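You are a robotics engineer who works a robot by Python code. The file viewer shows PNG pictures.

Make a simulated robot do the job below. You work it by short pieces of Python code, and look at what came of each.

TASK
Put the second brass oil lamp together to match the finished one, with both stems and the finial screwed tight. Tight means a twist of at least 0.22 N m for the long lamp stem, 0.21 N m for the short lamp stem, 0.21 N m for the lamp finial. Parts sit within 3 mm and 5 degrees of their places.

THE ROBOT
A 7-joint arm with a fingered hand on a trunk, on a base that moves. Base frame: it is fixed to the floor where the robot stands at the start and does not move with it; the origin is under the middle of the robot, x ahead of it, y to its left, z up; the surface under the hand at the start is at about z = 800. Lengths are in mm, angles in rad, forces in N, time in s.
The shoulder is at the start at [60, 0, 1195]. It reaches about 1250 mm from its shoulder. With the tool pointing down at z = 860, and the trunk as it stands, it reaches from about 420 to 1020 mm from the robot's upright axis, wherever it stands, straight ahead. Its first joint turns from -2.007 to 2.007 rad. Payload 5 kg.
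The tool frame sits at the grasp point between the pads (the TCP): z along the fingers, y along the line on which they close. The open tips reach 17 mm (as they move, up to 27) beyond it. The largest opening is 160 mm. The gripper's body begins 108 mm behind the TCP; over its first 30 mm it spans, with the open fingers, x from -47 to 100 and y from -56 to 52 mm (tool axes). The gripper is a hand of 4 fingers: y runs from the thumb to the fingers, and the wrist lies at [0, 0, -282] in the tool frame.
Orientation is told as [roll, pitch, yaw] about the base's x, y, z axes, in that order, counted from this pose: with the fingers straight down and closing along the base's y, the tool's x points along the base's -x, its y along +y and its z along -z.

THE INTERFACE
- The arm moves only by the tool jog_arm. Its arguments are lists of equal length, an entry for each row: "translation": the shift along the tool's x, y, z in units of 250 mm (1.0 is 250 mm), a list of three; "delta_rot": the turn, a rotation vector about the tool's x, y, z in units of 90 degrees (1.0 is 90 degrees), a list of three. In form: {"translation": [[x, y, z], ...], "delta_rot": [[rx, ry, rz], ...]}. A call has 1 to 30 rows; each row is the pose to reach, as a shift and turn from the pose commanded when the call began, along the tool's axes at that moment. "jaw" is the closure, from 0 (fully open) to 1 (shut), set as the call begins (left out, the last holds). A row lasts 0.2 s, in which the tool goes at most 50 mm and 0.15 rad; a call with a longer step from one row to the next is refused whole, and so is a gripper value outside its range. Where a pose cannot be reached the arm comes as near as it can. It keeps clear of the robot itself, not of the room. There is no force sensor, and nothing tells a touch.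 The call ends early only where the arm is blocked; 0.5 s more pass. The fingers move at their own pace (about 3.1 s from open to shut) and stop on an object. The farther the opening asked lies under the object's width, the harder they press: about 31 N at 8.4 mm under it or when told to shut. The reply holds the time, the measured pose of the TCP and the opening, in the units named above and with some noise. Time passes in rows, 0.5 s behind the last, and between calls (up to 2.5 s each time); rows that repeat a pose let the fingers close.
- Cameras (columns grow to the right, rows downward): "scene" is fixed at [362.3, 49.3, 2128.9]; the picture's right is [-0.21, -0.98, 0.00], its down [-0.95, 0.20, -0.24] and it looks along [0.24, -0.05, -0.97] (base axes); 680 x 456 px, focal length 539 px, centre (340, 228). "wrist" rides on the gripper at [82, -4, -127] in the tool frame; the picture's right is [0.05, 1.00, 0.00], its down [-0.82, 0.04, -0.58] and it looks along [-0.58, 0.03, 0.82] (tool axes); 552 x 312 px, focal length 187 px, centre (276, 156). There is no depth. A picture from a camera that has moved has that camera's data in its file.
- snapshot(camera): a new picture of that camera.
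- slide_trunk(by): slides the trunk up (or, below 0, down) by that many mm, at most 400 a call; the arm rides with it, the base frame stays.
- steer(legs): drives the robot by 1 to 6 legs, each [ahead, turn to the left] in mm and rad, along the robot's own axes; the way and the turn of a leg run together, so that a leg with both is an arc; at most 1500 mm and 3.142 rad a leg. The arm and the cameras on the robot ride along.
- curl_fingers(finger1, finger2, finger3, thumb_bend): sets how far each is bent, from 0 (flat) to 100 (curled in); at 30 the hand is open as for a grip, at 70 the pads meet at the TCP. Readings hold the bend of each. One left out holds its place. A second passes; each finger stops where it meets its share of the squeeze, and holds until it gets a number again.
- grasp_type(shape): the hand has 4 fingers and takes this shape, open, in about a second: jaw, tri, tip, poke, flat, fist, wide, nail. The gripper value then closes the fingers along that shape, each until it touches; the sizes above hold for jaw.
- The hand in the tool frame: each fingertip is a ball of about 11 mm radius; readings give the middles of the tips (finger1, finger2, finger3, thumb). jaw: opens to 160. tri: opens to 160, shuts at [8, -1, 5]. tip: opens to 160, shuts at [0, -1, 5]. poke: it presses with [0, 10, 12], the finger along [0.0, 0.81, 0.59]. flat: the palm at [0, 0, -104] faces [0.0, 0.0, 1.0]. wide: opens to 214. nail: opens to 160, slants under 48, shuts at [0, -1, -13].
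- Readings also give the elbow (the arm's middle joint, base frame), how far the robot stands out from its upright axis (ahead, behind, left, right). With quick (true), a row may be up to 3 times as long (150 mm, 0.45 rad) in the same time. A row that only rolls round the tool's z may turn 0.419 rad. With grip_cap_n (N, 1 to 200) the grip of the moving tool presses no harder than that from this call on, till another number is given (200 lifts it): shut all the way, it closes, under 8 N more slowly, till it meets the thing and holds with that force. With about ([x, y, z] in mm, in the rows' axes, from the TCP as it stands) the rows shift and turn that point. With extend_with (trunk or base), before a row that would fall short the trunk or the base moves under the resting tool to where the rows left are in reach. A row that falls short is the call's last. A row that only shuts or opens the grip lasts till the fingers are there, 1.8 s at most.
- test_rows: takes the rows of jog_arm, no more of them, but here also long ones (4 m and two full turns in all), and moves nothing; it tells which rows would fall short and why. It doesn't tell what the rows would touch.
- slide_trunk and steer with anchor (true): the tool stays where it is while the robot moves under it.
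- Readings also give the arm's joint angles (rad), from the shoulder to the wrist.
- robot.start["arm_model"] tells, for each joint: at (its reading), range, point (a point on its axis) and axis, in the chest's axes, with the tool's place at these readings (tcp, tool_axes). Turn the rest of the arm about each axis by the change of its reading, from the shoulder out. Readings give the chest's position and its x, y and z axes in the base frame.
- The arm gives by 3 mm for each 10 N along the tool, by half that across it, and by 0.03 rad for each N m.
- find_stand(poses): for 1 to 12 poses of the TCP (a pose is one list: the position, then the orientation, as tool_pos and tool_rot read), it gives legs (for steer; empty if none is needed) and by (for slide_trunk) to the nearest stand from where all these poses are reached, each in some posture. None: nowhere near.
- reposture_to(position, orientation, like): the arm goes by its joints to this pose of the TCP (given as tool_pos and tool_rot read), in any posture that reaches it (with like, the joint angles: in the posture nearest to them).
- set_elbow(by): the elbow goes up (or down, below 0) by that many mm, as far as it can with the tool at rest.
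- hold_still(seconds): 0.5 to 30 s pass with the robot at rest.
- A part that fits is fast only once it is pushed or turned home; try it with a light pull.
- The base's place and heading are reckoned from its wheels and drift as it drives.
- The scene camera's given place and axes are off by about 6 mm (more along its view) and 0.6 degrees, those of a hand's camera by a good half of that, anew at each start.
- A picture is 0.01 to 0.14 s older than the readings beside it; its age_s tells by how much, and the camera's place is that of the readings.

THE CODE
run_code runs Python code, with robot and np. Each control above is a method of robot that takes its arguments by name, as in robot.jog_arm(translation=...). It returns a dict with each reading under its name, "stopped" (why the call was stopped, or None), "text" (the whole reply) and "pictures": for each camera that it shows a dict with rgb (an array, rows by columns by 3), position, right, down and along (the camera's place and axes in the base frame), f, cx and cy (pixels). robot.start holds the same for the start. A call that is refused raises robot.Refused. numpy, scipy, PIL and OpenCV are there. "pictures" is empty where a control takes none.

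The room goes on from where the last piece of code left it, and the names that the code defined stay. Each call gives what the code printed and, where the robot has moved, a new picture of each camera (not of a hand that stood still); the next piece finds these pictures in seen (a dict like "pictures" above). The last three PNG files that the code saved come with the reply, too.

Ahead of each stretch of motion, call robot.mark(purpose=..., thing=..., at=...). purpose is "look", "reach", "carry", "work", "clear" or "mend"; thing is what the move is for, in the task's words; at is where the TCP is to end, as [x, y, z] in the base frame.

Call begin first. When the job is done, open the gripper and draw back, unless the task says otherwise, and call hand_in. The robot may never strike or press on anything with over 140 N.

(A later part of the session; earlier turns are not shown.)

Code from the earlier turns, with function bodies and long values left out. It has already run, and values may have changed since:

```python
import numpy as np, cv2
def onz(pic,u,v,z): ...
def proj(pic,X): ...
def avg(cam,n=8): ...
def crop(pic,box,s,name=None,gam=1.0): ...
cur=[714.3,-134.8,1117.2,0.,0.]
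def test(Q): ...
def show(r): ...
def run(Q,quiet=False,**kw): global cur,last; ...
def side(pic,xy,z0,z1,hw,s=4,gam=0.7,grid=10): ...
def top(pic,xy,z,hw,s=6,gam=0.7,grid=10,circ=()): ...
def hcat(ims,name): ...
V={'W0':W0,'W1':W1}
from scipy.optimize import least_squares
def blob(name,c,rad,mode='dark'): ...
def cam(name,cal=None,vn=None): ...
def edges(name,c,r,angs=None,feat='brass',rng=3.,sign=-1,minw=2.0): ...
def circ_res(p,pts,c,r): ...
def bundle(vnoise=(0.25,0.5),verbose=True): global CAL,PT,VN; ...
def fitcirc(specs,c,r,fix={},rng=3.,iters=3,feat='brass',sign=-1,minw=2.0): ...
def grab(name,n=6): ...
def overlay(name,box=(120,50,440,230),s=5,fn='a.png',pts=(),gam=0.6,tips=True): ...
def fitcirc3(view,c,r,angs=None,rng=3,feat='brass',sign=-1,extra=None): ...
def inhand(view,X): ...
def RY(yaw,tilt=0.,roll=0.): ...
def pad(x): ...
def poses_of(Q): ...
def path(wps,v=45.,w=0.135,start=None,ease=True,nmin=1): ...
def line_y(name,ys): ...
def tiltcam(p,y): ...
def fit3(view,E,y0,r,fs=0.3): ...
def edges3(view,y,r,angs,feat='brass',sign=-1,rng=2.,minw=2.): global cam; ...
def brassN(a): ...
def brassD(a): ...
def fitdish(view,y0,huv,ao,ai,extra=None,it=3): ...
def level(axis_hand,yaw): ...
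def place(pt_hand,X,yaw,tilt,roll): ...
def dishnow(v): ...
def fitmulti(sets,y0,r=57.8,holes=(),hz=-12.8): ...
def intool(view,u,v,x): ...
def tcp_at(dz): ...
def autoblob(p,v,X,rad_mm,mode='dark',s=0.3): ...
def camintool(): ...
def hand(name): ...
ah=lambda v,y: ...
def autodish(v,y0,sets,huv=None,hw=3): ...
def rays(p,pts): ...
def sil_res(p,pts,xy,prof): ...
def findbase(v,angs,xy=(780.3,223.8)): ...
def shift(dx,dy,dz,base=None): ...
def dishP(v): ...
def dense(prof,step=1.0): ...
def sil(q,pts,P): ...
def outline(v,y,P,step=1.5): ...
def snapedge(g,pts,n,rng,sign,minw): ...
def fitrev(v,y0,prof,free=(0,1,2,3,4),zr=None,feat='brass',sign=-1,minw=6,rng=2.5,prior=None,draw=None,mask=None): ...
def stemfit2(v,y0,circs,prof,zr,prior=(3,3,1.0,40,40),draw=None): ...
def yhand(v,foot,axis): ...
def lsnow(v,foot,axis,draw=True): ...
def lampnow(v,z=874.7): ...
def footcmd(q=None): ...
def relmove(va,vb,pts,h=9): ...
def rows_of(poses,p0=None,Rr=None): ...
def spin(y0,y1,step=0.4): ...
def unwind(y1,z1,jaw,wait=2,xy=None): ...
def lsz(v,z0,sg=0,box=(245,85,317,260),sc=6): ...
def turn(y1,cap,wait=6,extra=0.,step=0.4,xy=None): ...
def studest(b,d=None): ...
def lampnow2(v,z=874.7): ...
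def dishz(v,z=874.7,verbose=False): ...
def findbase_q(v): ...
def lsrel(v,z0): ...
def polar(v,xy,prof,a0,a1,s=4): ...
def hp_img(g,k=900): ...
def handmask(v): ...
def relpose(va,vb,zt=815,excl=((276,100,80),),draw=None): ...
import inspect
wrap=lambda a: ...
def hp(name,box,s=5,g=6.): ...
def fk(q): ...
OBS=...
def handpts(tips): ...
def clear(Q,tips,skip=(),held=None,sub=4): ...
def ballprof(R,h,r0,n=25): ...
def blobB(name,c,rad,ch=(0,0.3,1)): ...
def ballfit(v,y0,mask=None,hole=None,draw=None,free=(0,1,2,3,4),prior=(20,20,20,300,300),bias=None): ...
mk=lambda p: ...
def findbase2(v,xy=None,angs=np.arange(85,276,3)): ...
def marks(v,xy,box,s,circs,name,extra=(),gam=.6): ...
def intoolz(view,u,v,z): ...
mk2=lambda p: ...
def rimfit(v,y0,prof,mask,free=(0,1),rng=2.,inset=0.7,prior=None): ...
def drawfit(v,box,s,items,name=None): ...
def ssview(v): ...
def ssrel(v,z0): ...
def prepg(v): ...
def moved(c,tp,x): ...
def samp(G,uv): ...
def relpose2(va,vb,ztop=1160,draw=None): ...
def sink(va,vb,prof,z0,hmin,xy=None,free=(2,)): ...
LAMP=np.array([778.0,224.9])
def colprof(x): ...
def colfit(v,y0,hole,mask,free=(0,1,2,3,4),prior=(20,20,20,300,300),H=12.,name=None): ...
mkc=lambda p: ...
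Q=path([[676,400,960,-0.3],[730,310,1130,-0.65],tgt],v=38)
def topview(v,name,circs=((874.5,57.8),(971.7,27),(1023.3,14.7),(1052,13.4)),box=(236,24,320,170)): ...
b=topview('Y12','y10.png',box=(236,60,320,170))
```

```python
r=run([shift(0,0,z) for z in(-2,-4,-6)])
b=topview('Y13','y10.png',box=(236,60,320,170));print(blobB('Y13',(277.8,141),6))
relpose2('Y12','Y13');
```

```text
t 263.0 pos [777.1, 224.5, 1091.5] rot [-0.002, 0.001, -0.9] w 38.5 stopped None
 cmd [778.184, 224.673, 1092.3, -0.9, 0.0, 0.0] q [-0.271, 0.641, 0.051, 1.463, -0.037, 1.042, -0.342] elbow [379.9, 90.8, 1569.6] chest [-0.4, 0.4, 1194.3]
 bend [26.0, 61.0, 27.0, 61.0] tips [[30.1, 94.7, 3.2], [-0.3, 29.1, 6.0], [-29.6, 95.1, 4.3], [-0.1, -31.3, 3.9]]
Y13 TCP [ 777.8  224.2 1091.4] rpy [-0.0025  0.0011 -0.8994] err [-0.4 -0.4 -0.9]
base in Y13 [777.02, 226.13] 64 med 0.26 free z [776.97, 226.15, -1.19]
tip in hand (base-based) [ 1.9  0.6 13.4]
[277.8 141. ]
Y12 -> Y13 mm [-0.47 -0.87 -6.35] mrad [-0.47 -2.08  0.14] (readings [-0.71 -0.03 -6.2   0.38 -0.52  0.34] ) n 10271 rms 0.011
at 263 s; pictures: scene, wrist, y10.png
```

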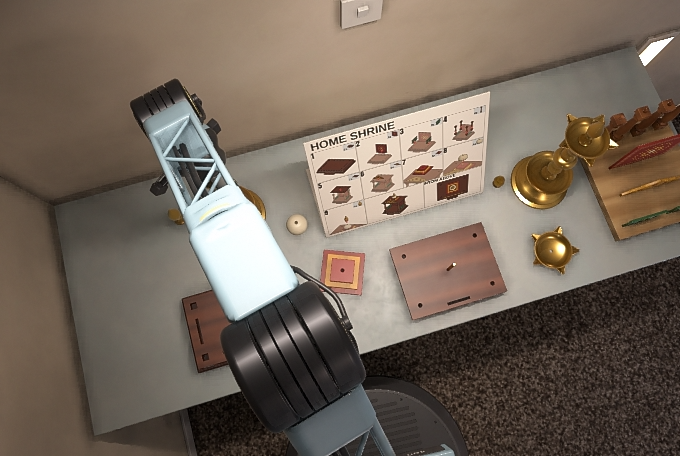

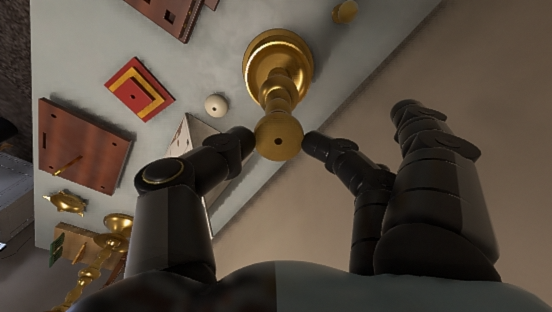

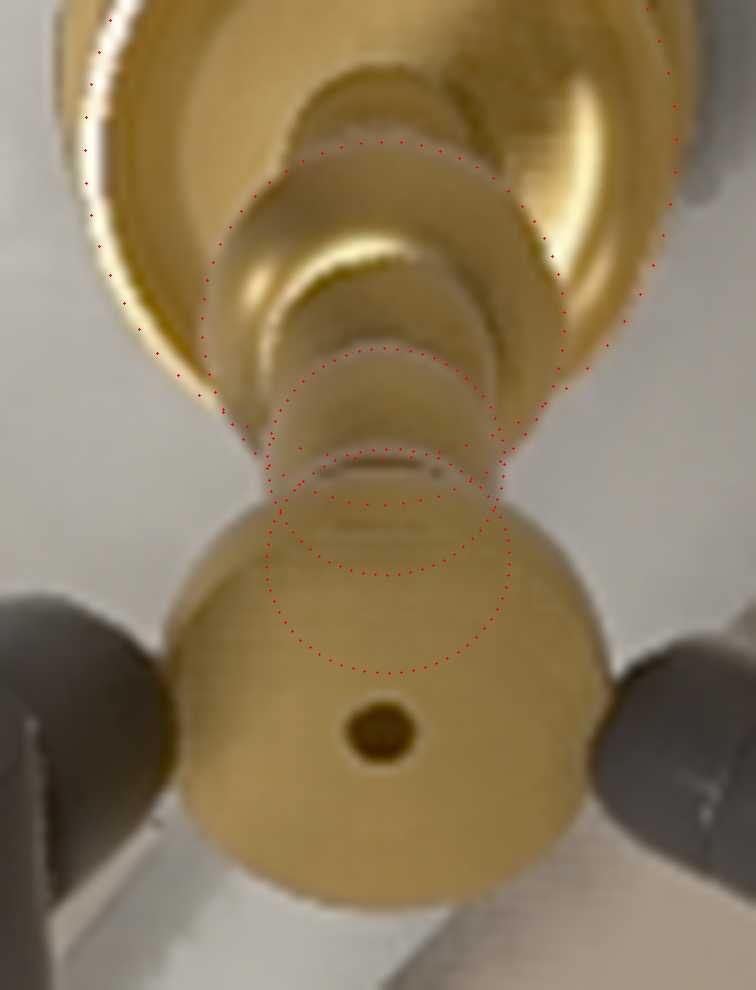

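```python
b_=shift(0.2,0.5,0)
r=run([shift(0,0,z-b_[2],b_) for z in(1089,1083,1077,1072.5,1070,1069)])
b=topview('Y14','y10.png',box=(236,60,320,175));print(blobB('Y14',(277.8,141),6))
```

```text
t 264.5 pos [778.8, 226.1, 1069.7] rot [-0.002, 0.001, -0.9] w 38.5 stopped None
 cmd [778.384, 225.173, 1069.0, -0.9, 0.0, 0.0] q [-0.271, 0.663, 0.051, 1.475, -0.038, 1.009, -0.34] elbow [390.2, 89.6, 1560.9] chest [-0.7, 0.5, 1194.4]
 bend [26.0, 61.0, 27.0, 61.0] tips [[30.1, 94.7, 3.2], [-0.3, 29.1, 6.0], [-29.6, 95.1, 4.3], [-0.1, -31.3, 3.9]]
Y14 TCP [ 780.   224.9 1070.7] rpy [-0.0028 -0.0001 -0.899 ] err [ 1.6 -0.3  1.7]
base in Y14 [778.89, 225.85] 64 med 0.17 free z [778.86, 225.86, -0.97]
tip in hand (base-based) [ 1.4 -0.3 -7.3]
[277.2 142.4]
at 264 s; pictures: scene, wrist, y10.png
```

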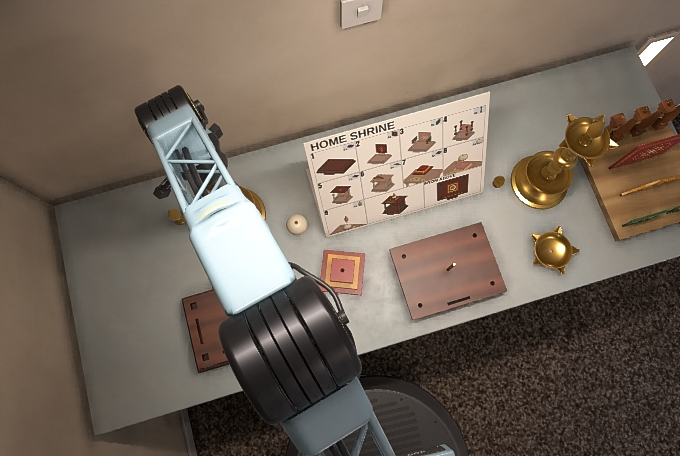

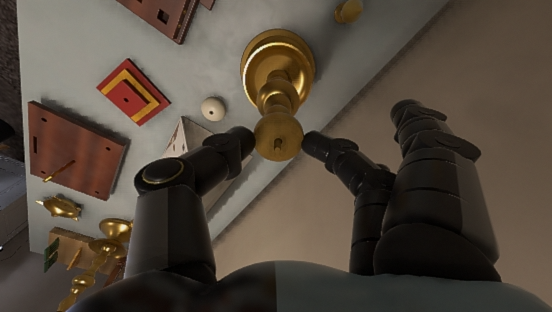

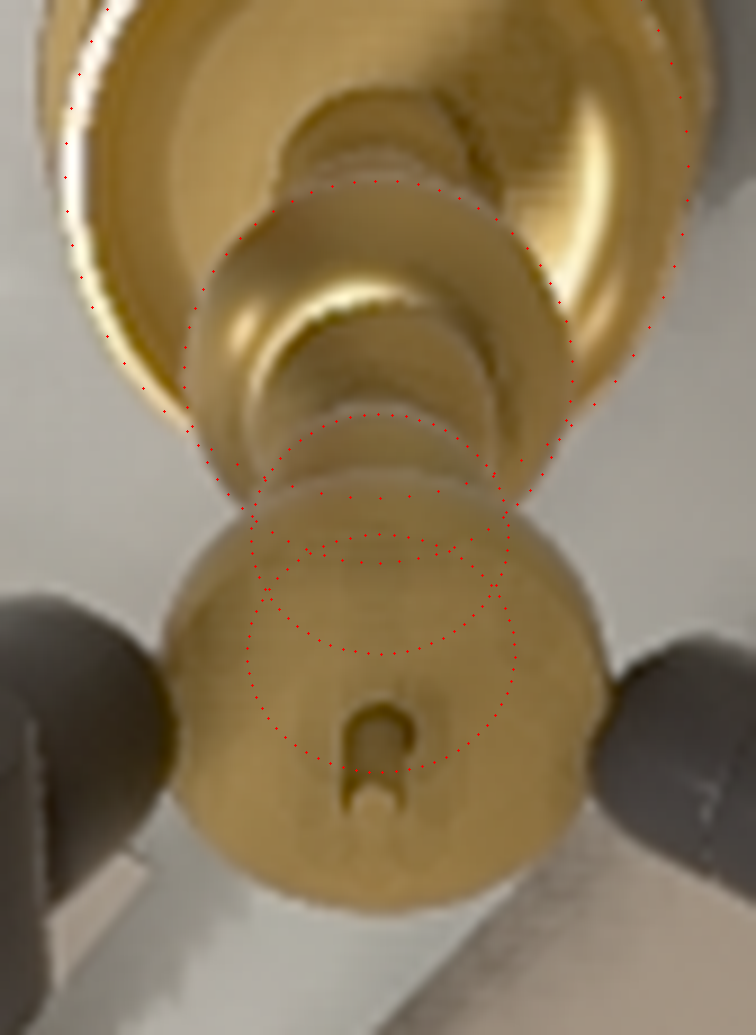

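```python
V['S11']=avg('scene',12)
c=cam('S11')
hcat([top(c,(518.2,-527.5),822,80,5,circ=(46,63)),top(c,(701,-551),1087,80,5,circ=(46,63))],'bowl1.png')
c=cam('W1');print(c['position'].round(),proj(c,[518.2,-527.5,812]))
crop(V['W1'],(0,0,552,312),3,'w1.png',.7)
side(c,(518.2,-527.5),780,870,80,6,.6).save('w1s.png')
```

```text
[ 477. -275.  961.] [171.6  38.1]
at 264 s; pictures: bowl1.png, w1.png, w1s.png
```

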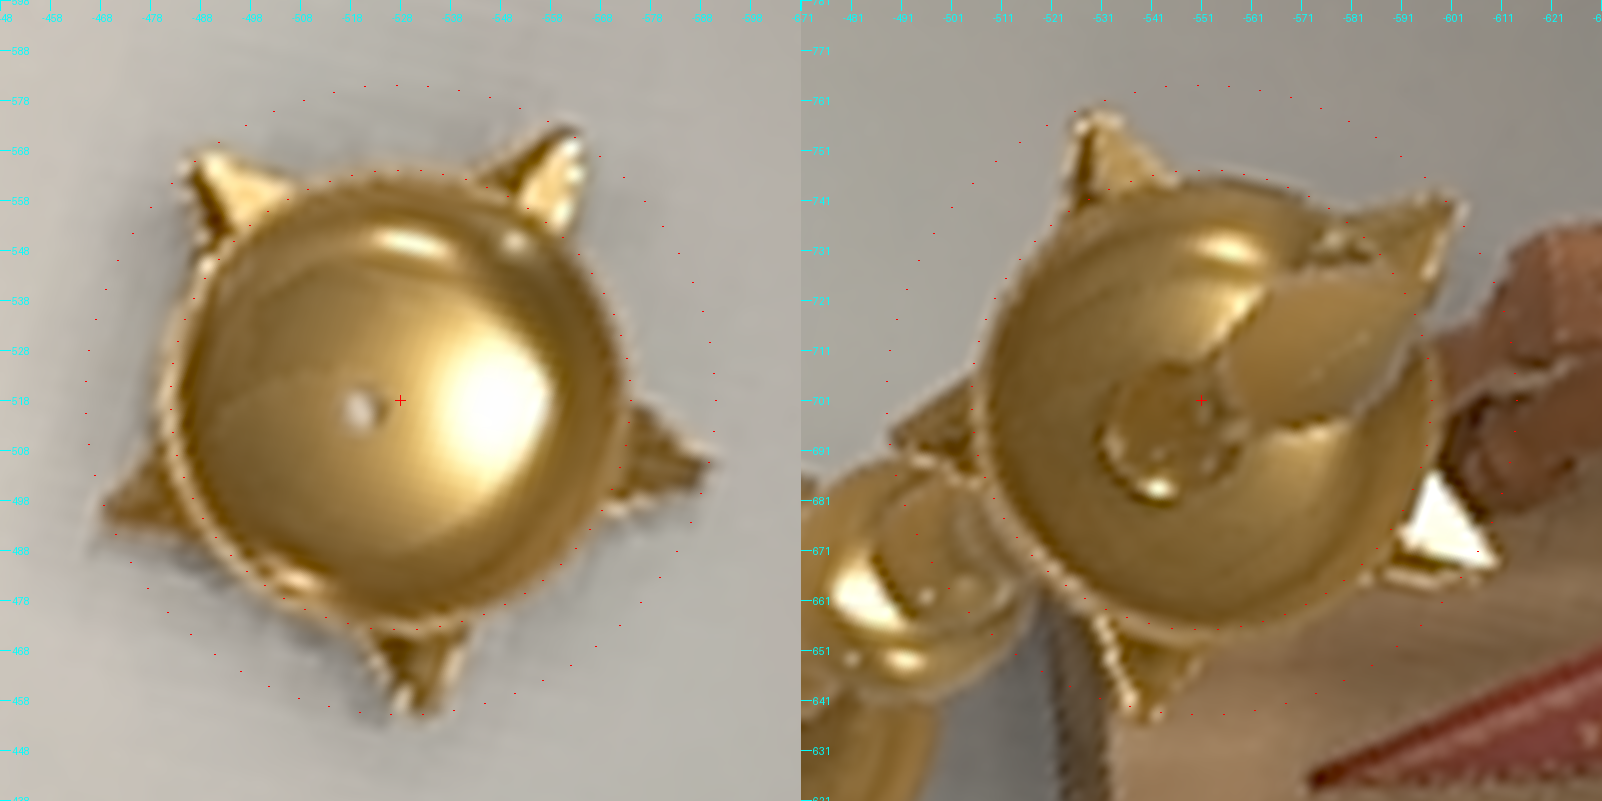

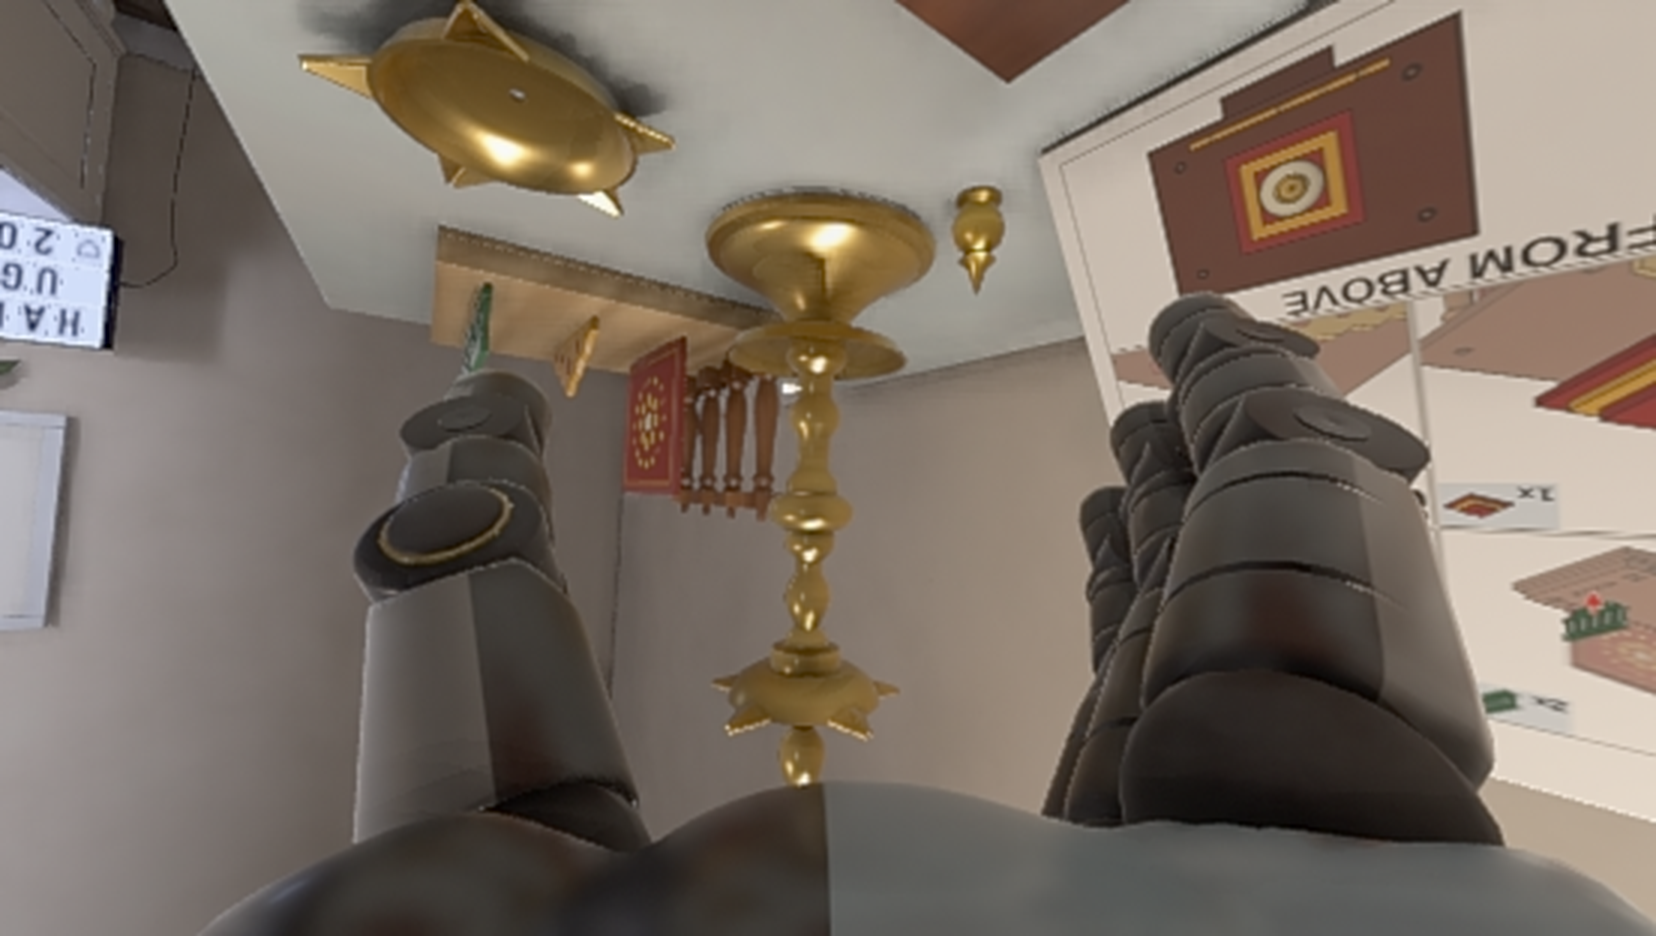

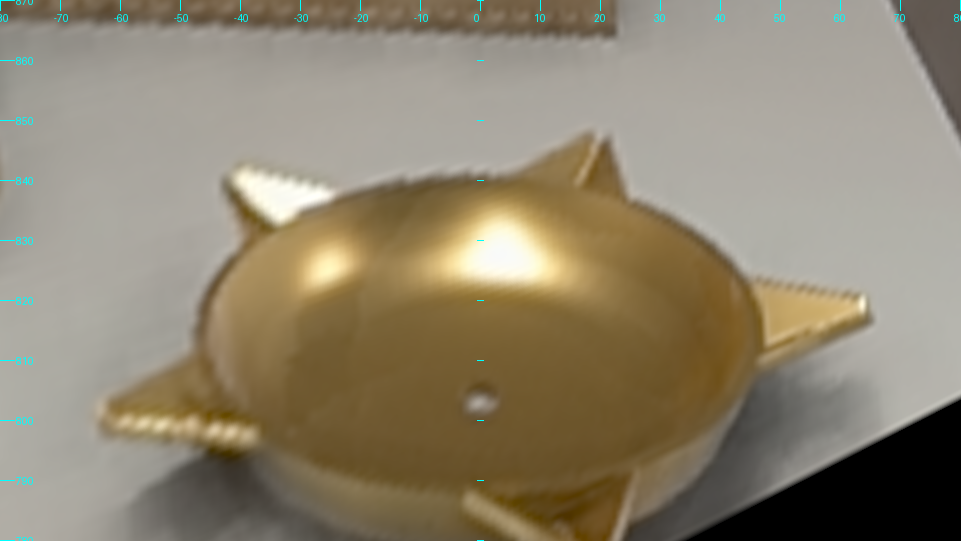

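```python
robot.mark(purpose="clear",thing="lamp collar (disc under the bowl)",at=[778.4,225.2,1069])
r=robot.grasp_type(shape='jaw');last=r;show(r)
grab('Y15',8);b=findbase2('Y15')
hcat([crop(V[v],(236,100,320,175),8,None,.6) for v in('Y14','Y15')],'y10.png')
OBS['lampcollar']=[LAMP,22.5,1052,1065]
OBS['post']=[np.array([545,-285.]),40,801,860]
Q=path([[774,222,1115,-0.9],[685,120,1125,-0.9],[560,-150,1060,-0.88],[520,-450,950,-0.873],[518.2,-527.5,862,-0.873]],v=45)
print(len(Q),test(Q));clear(Q,last['fingertips'])
```

```text
t 265.4 pos [778.6, 225.6, 1068.7] rot [-0.002, 0.001, -0.9] w 159.3 stopped None
 cmd [778.384, 225.173, 1069.0, -0.9, 0.0, 0.0] q [-0.271, 0.665, 0.051, 1.477, -0.038, 1.005, -0.339] elbow [390.6, 93.2, 1559.8] chest [-0.4, 0.5, 1194.3]
 bend [29.0, 33.0, 29.0, 31.0] tips [[30.1, 90.9, 7.1], [0.0, 84.6, 8.5], [-30.3, 90.9, 5.6], [0.4, -88.9, 6.3]]
Y15 TCP [ 779.3  224.9 1068.2] rpy [-0.0026 -0.0024 -0.8993] err [ 1.  -0.3 -0.8]
base in Y15 [778.51, 225.21] 64 med 0.21 free z [778.48, 225.24, -2.01]
23 every row is in reach
fingertips at the last pose, as now bent (base frame): [[568.0, -446.0, 855.0], [583.0, -473.0, 854.0], [606.0, -492.0, 856.0], [449.0, -585.0, 856.0]]
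  bowl 23 at [518.2, -527.5, 862.0, -0.9]
  lamp2 24 at [518.2, -527.5, 862.0, -0.9]
  lampstud 27 at [724.2, 169.4, 1123.5, -0.9]
  lamp2b 32 at [518.2, -527.5, 862.0, -0.9]
  lampcollar 38 at [738.4, 185.4, 1122.2, -0.9]
  table 41 at [518.2, -527.5, 862.0, -0.9]
at 265 s; pictures: scene, wrist, y10.png
```

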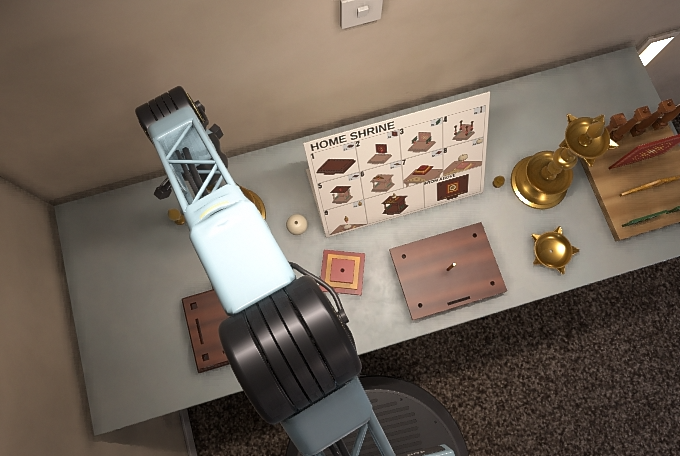

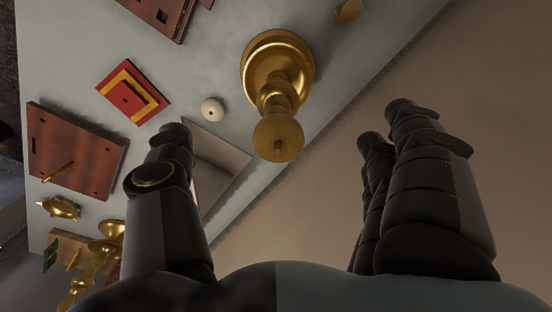

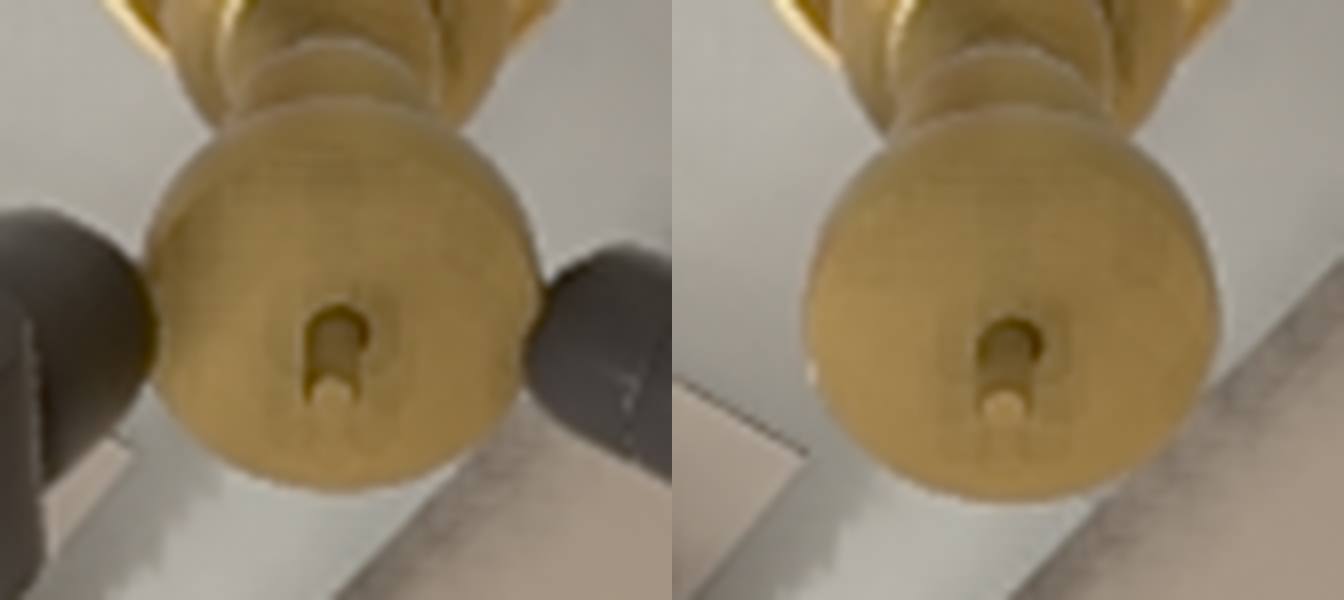

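```python
robot.mark(purpose="reach",thing="oil bowl",at=[518.2,-527.5,821.5])
r=run(Q,jaw=0.08)
grab('Z1',8)
crop(V['Z1'],(176,40,376,220),6,'z1.png',.6)
top(cam('Z1'),(518.2,-527.5),822,80,6,circ=(46,63)).save('z1t.png')
```

```text
t 270.5 pos [519.2, -529.3, 860.3] rot [-0.001, 0.002, -0.87] w 147.0 stopped None
 cmd [518.2, -527.5, 862.0, -0.873, 0.0, 0.0] q [0.798, 0.845, -0.079, 1.691, 0.098, 0.609, -1.632] elbow [340.0, -290.6, 1493.6] chest [-0.5, 0.2, 1194.1]
 bend [33.0, 33.0, 33.0, 33.0] tips [[30.0, 84.1, 6.5], [0.8, 84.2, 6.2], [-29.9, 84.0, 5.4], [-0.1, -87.0, 3.7]]
Z1 TCP [ 519.6 -530.2  858.7] rpy [-0.0036 -0.0005 -0.8689] err [ 1.4 -2.7 -3.3]
at 270 s; pictures: scene, wrist, z1.png, z1t.png
```

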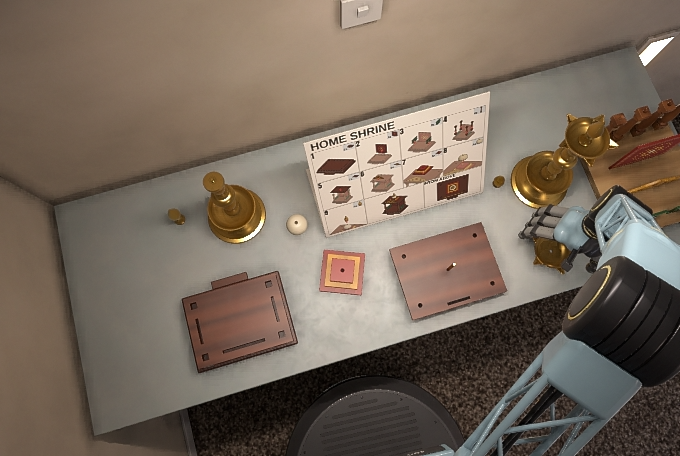

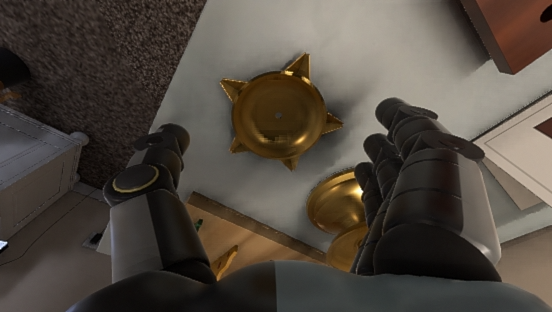

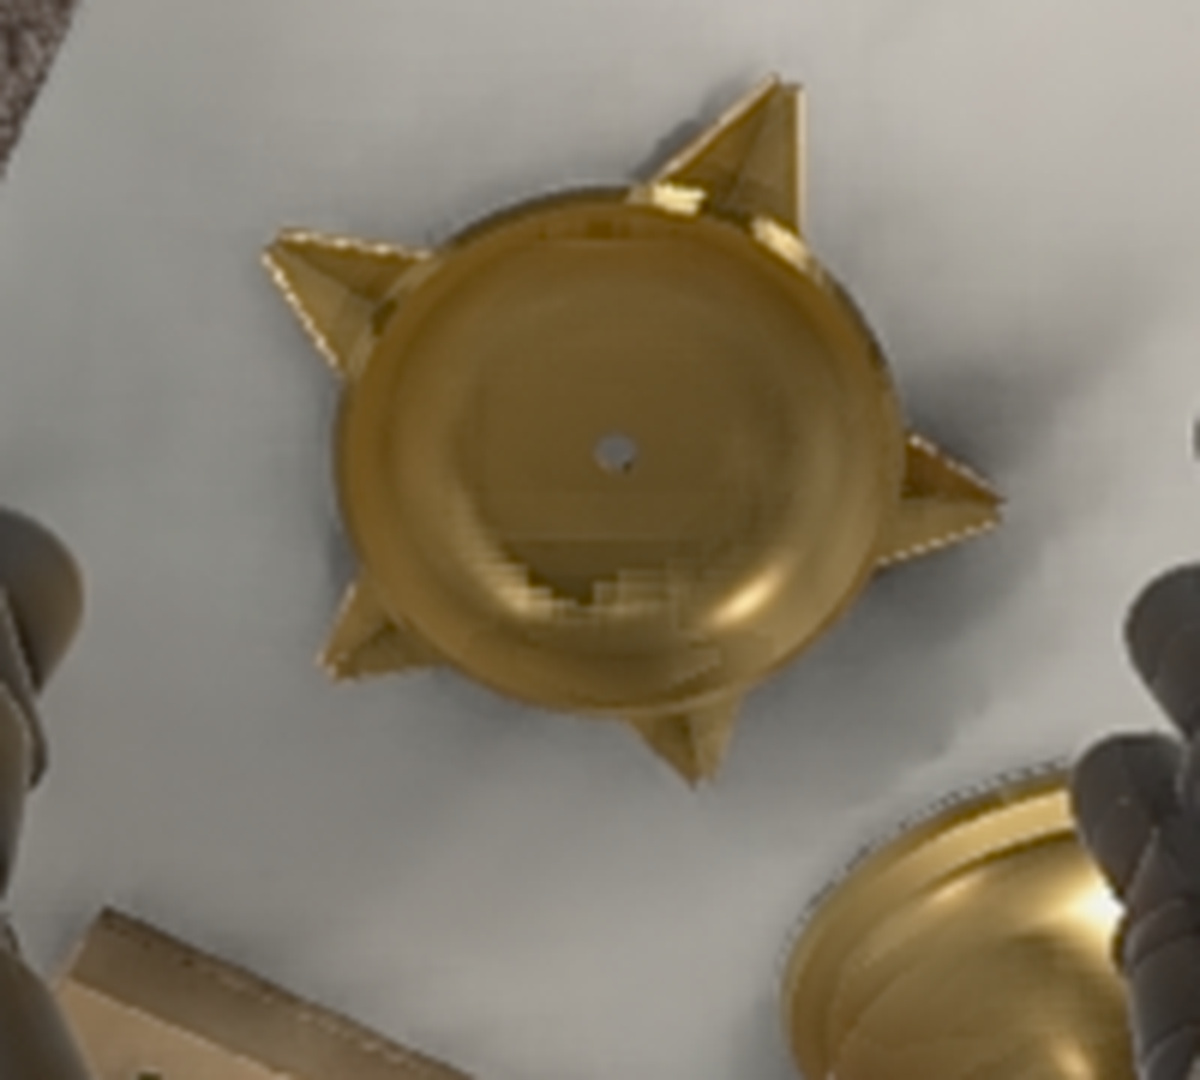

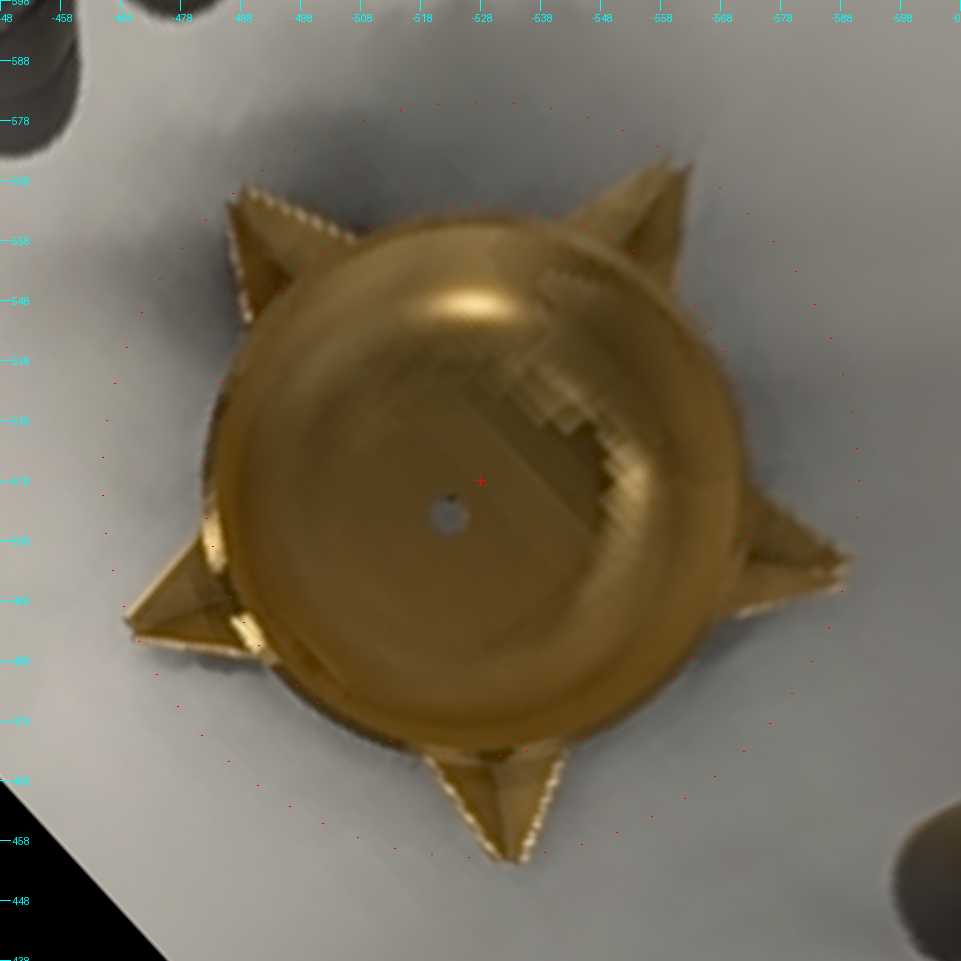

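```python
c=cam('Z1');hz=blob('Z1',(278,115),4.5,'sat');print(hz,onz(c,*hz,802.5))
BC=onz(c,*hz,802.5)[:2]
tipsZ=np.array([(790,80),(1002,510),(703,784),(328,668),(273,243)])/6+(176,40)-.5
for z in(820,822,824,826):
    X=np.array([onz(c,*t,z) for t in tipsZ]);m=X.mean(0);print(z,m.round(1),np.hypot(*(X-m)[:,:2].T).round(1),(np.degrees(np.arctan2(*(X-m)[:,1::-1].T))%72).round(1))
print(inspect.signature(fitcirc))
az=np.degrees(-0.873);gaps=np.concatenate([np.arange(-16,17,2)+a for a in(4,76,148,220,292)])
for v,g in(('Z1',gaps),('W1',np.concatenate([np.arange(-16,17,2)+a for a in(4,220,292)]))):
    E=edges(v,(*BC,821),45.5,g,'brass',3.,-1,3.)
    s=least_squares(lambda x:circ_res(cam(v),E,np.r_[BC,x[0]],x[1]),[821,45],loss='cauchy',f_scale=.3);print(v,len(E),s.x.round(2),np.median(np.abs(s.fun)).round(2))
print(inhand('Z1',np.r_[BC,802.5]))
```

```text
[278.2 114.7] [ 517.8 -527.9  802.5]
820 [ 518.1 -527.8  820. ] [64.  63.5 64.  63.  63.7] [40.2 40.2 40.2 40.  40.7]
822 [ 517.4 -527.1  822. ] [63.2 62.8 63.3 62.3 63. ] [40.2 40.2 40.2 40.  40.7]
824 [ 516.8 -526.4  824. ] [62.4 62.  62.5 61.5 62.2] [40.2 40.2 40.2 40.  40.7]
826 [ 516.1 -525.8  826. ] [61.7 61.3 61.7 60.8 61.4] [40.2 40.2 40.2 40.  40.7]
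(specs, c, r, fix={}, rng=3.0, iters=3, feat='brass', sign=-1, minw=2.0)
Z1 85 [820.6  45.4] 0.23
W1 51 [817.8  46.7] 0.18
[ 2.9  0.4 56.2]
at 270 s; pictures: none, as the robot has not moved
```

```python
d=RY(-0.873)@np.array([2.3,-2.0,0]);c=shift(d[0],d[1],0)
r=run(path([[c[0],c[1],850,*c[3:]],[c[0],c[1],821.2,*c[3:]]],v=14),grip_cap_n=14)
grab('Z2',6);h=blob('Z2',(280,133),5,'sat');print(h,inhand('Z2',onz(cam('Z2'),*h,802.5)))
crop(V['Z2'],(156,40,416,240),5,'z1.png',.6)
```

```text
t 271.8 pos [513.0, -527.2, 822.0] rot [-0.003, 0.0, -0.87] w 147.0 stopped None
 cmd [515.19, -527.023, 821.2, -0.873, 0.0, 0.0] q [0.81, 0.897, -0.068, 1.696, 0.098, 0.55, -1.635] elbow [345.4, -301.2, 1473.9] chest [-0.6, 0.1, 1194.1]
 bend [33.0, 33.0, 33.0, 33.0] tips [[30.0, 84.1, 6.5], [0.8, 84.2, 6.2], [-29.9, 84.0, 5.4], [-0.1, -87.0, 3.7]]
Z2 TCP [ 514.3 -527.2  821.6] rpy [-0.0043 -0.002  -0.8685] err [-0.9 -0.2  0.4]
[281.8 136.5] [-2.5  3.6 19.1]
at 272 s; pictures: scene, wrist, z1.png
```

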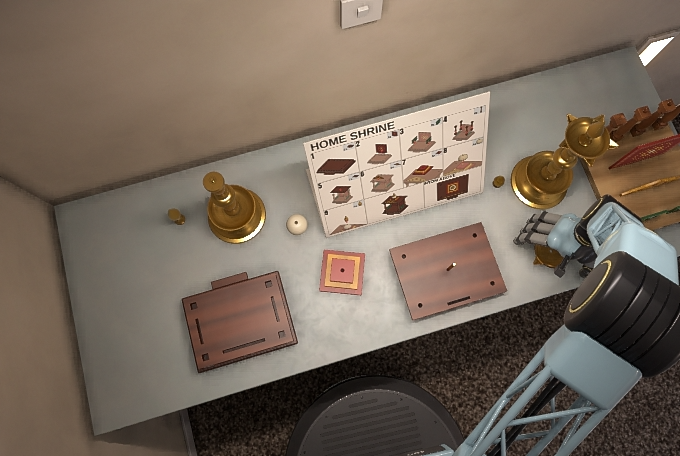

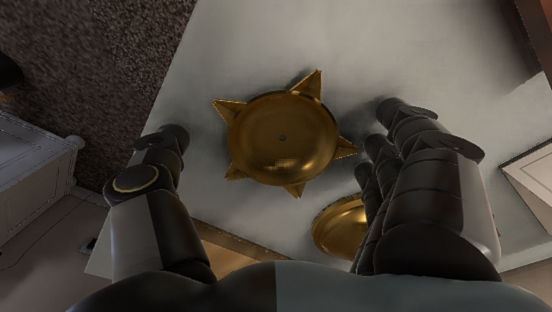

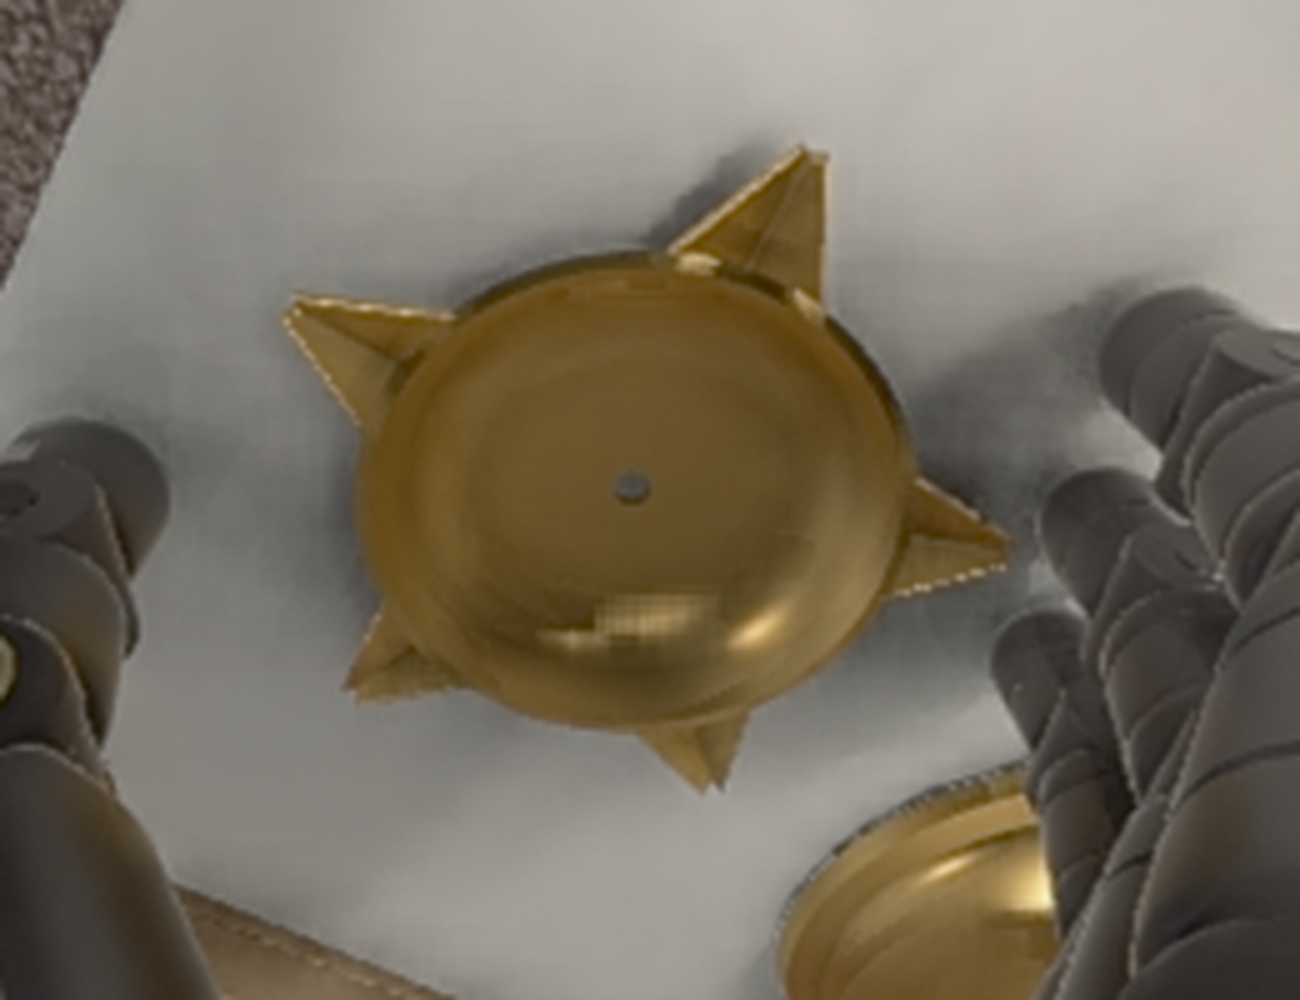

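```python
d=RY(-0.873)@np.array([-2.0,0.3,0])
r=run([shift(d[0],d[1],-2.2)])
r=robot.curl_fingers(finger1=62,finger3=62,thumb_bend=58);last=r;show(r)
r=robot.hold_still(seconds=1.5);last=r;show(r)
grab('Z3',6);h=blob('Z3',(281,136),5,'sat');print(h,inhand('Z3',onz(cam('Z3'),*h,802.5)))
crop(V['Z3'],(156,40,416,240),5,'z1.png',.6)
```

```text
t 272.5 pos [516.9, -529.3, 816.9] rot [-0.003, 0.0, -0.87] w 147.0 stopped None
 cmd [516.705, -528.362, 819.0, -0.873, 0.0, 0.0] q [0.81, 0.906, -0.068, 1.686, 0.098, 0.552, -1.635] elbow [347.1, -307.4, 1470.4] chest [-0.6, 0.2, 1194.1]
 bend [33.0, 33.0, 33.0, 33.0] tips [[30.0, 84.1, 6.5], [0.8, 84.2, 6.2], [-29.9, 84.0, 5.4], [-0.1, -87.0, 3.7]]
t 273.9 pos [517.0, -531.4, 822.9] rot [-0.005, -0.001, -0.871] w 111.7 stopped None
 cmd [516.705, -528.362, 819.0, -0.873, 0.0, 0.0] q [0.806, 0.901, -0.072, 1.682, 0.096, 0.56, -1.632] elbow [346.1, -301.4, 1472.0] chest [-0.9, 0.5, 1194.2]
 bend [44.0, 33.0, 44.0, 37.0] tips [[29.3, 60.9, 11.2], [0.8, 84.2, 6.2], [-30.4, 59.8, 10.9], [0.1, -62.1, 11.6]]
t 275.4 pos [517.2, -531.4, 822.9] rot [-0.003, -0.003, -0.871] w 110.1 stopped None
 cmd [516.705, -528.362, 819.0, -0.873, 0.0, 0.0] q [0.808, 0.901, -0.07, 1.682, 0.096, 0.559, -1.634] elbow [346.1, -301.4, 1472.0] chest [-0.9, 0.5, 1194.1]
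 bend [44.0, 33.0, 45.0, 37.0] tips [[29.3, 60.9, 11.2], [0.8, 84.2, 6.2], [-30.4, 59.8, 10.9], [-0.1, -61.2, 11.4]]
Z3 TCP [ 516.7 -532.1  823.1] rpy [-0.0028 -0.0041 -0.869 ] err [ 0.  -3.8  4.1]
[281.7 131.7] [ 1.5  3.3 20.6]
at 275 s; pictures: scene, wrist, z1.png
```

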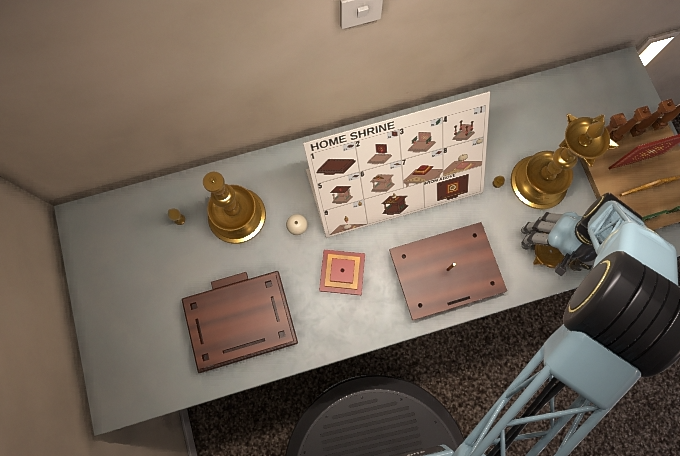

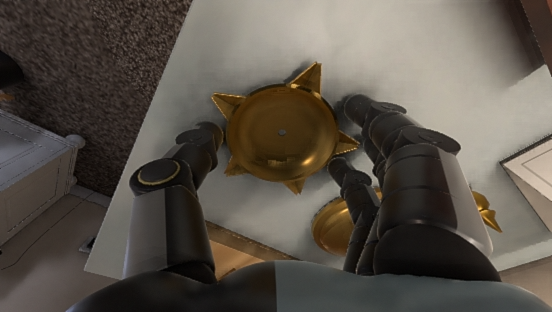

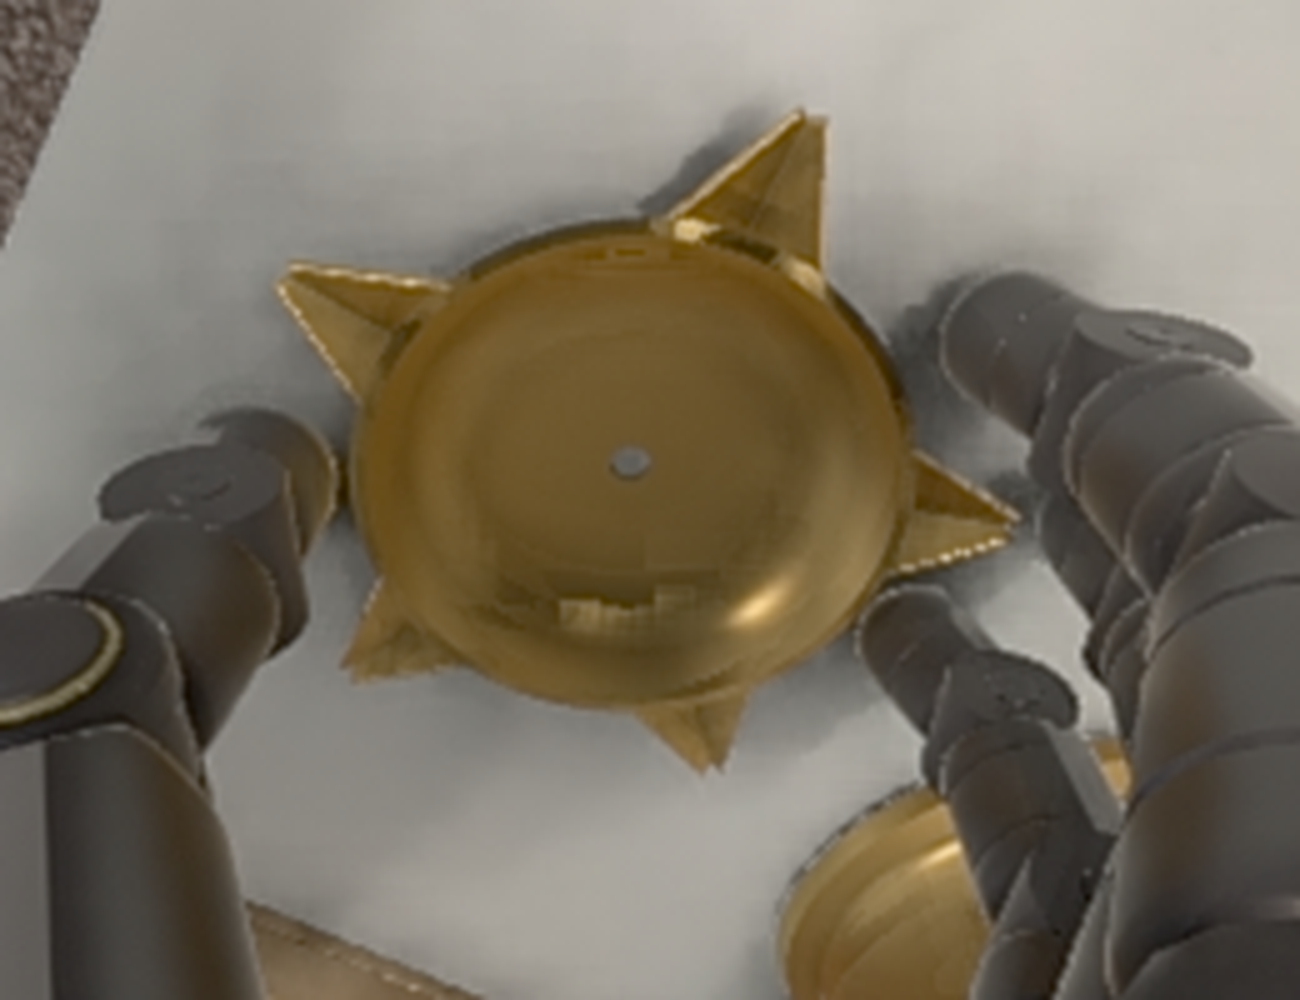

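```python
robot.mark(purpose="mend",thing="oil bowl",at=[516.7,-528.4,826])
r=run([shift(0,0,z) for z in(4,6.5,7)])
r=robot.curl_fingers(finger1=62,finger3=62,thumb_bend=58);last=r;show(r)
grab('Z4',6);h=blob('Z4',(281,131),5,'sat');print(h,inhand('Z4',onz(cam('Z4'),*h,802.5)))
crop(V['Z4'],(156,40,416,240),5,'z1.png',.6)
```

```text
t 276.4 pos [516.4, -528.0, 823.5] rot [-0.001, 0.0, -0.871] w 103.1 stopped None
 cmd [516.705, -528.362, 826.0, -0.873, 0.0, 0.0] q [0.812, 0.897, -0.066, 1.686, 0.096, 0.562, -1.635] elbow [345.5, -305.6, 1472.9] chest [-0.5, 0.1, 1194.1]
 bend [46.0, 33.0, 47.0, 39.0] tips [[29.9, 57.3, 10.7], [0.8, 84.2, 6.2], [-29.7, 55.0, 11.0], [0.2, -57.1, 11.9]]
t 278.3 pos [515.7, -528.0, 824.7] rot [-0.001, 0.0, -0.871] w 88.2 stopped None
 cmd [516.705, -528.362, 826.0, -0.873, 0.0, 0.0] q [0.81, 0.895, -0.066, 1.688, 0.096, 0.562, -1.634] elbow [348.0, -303.1, 1472.1] chest [-0.5, 0.1, 1194.1]
 bend [52.0, 33.0, 52.0, 55.0] tips [[29.5, 45.4, 10.9], [0.8, 84.2, 6.2], [-30.0, 43.9, 10.5], [-0.7, -54.0, 7.1]]
Z4 TCP [ 518.  -528.4  825.9] rpy [ 0.0006 -0.0007 -0.8703] err [ 1.3 -0.  -0.1]
[279.4 132.5] [-0.8  1.4 23.4]
at 278 s; pictures: scene, wrist, z1.png
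```

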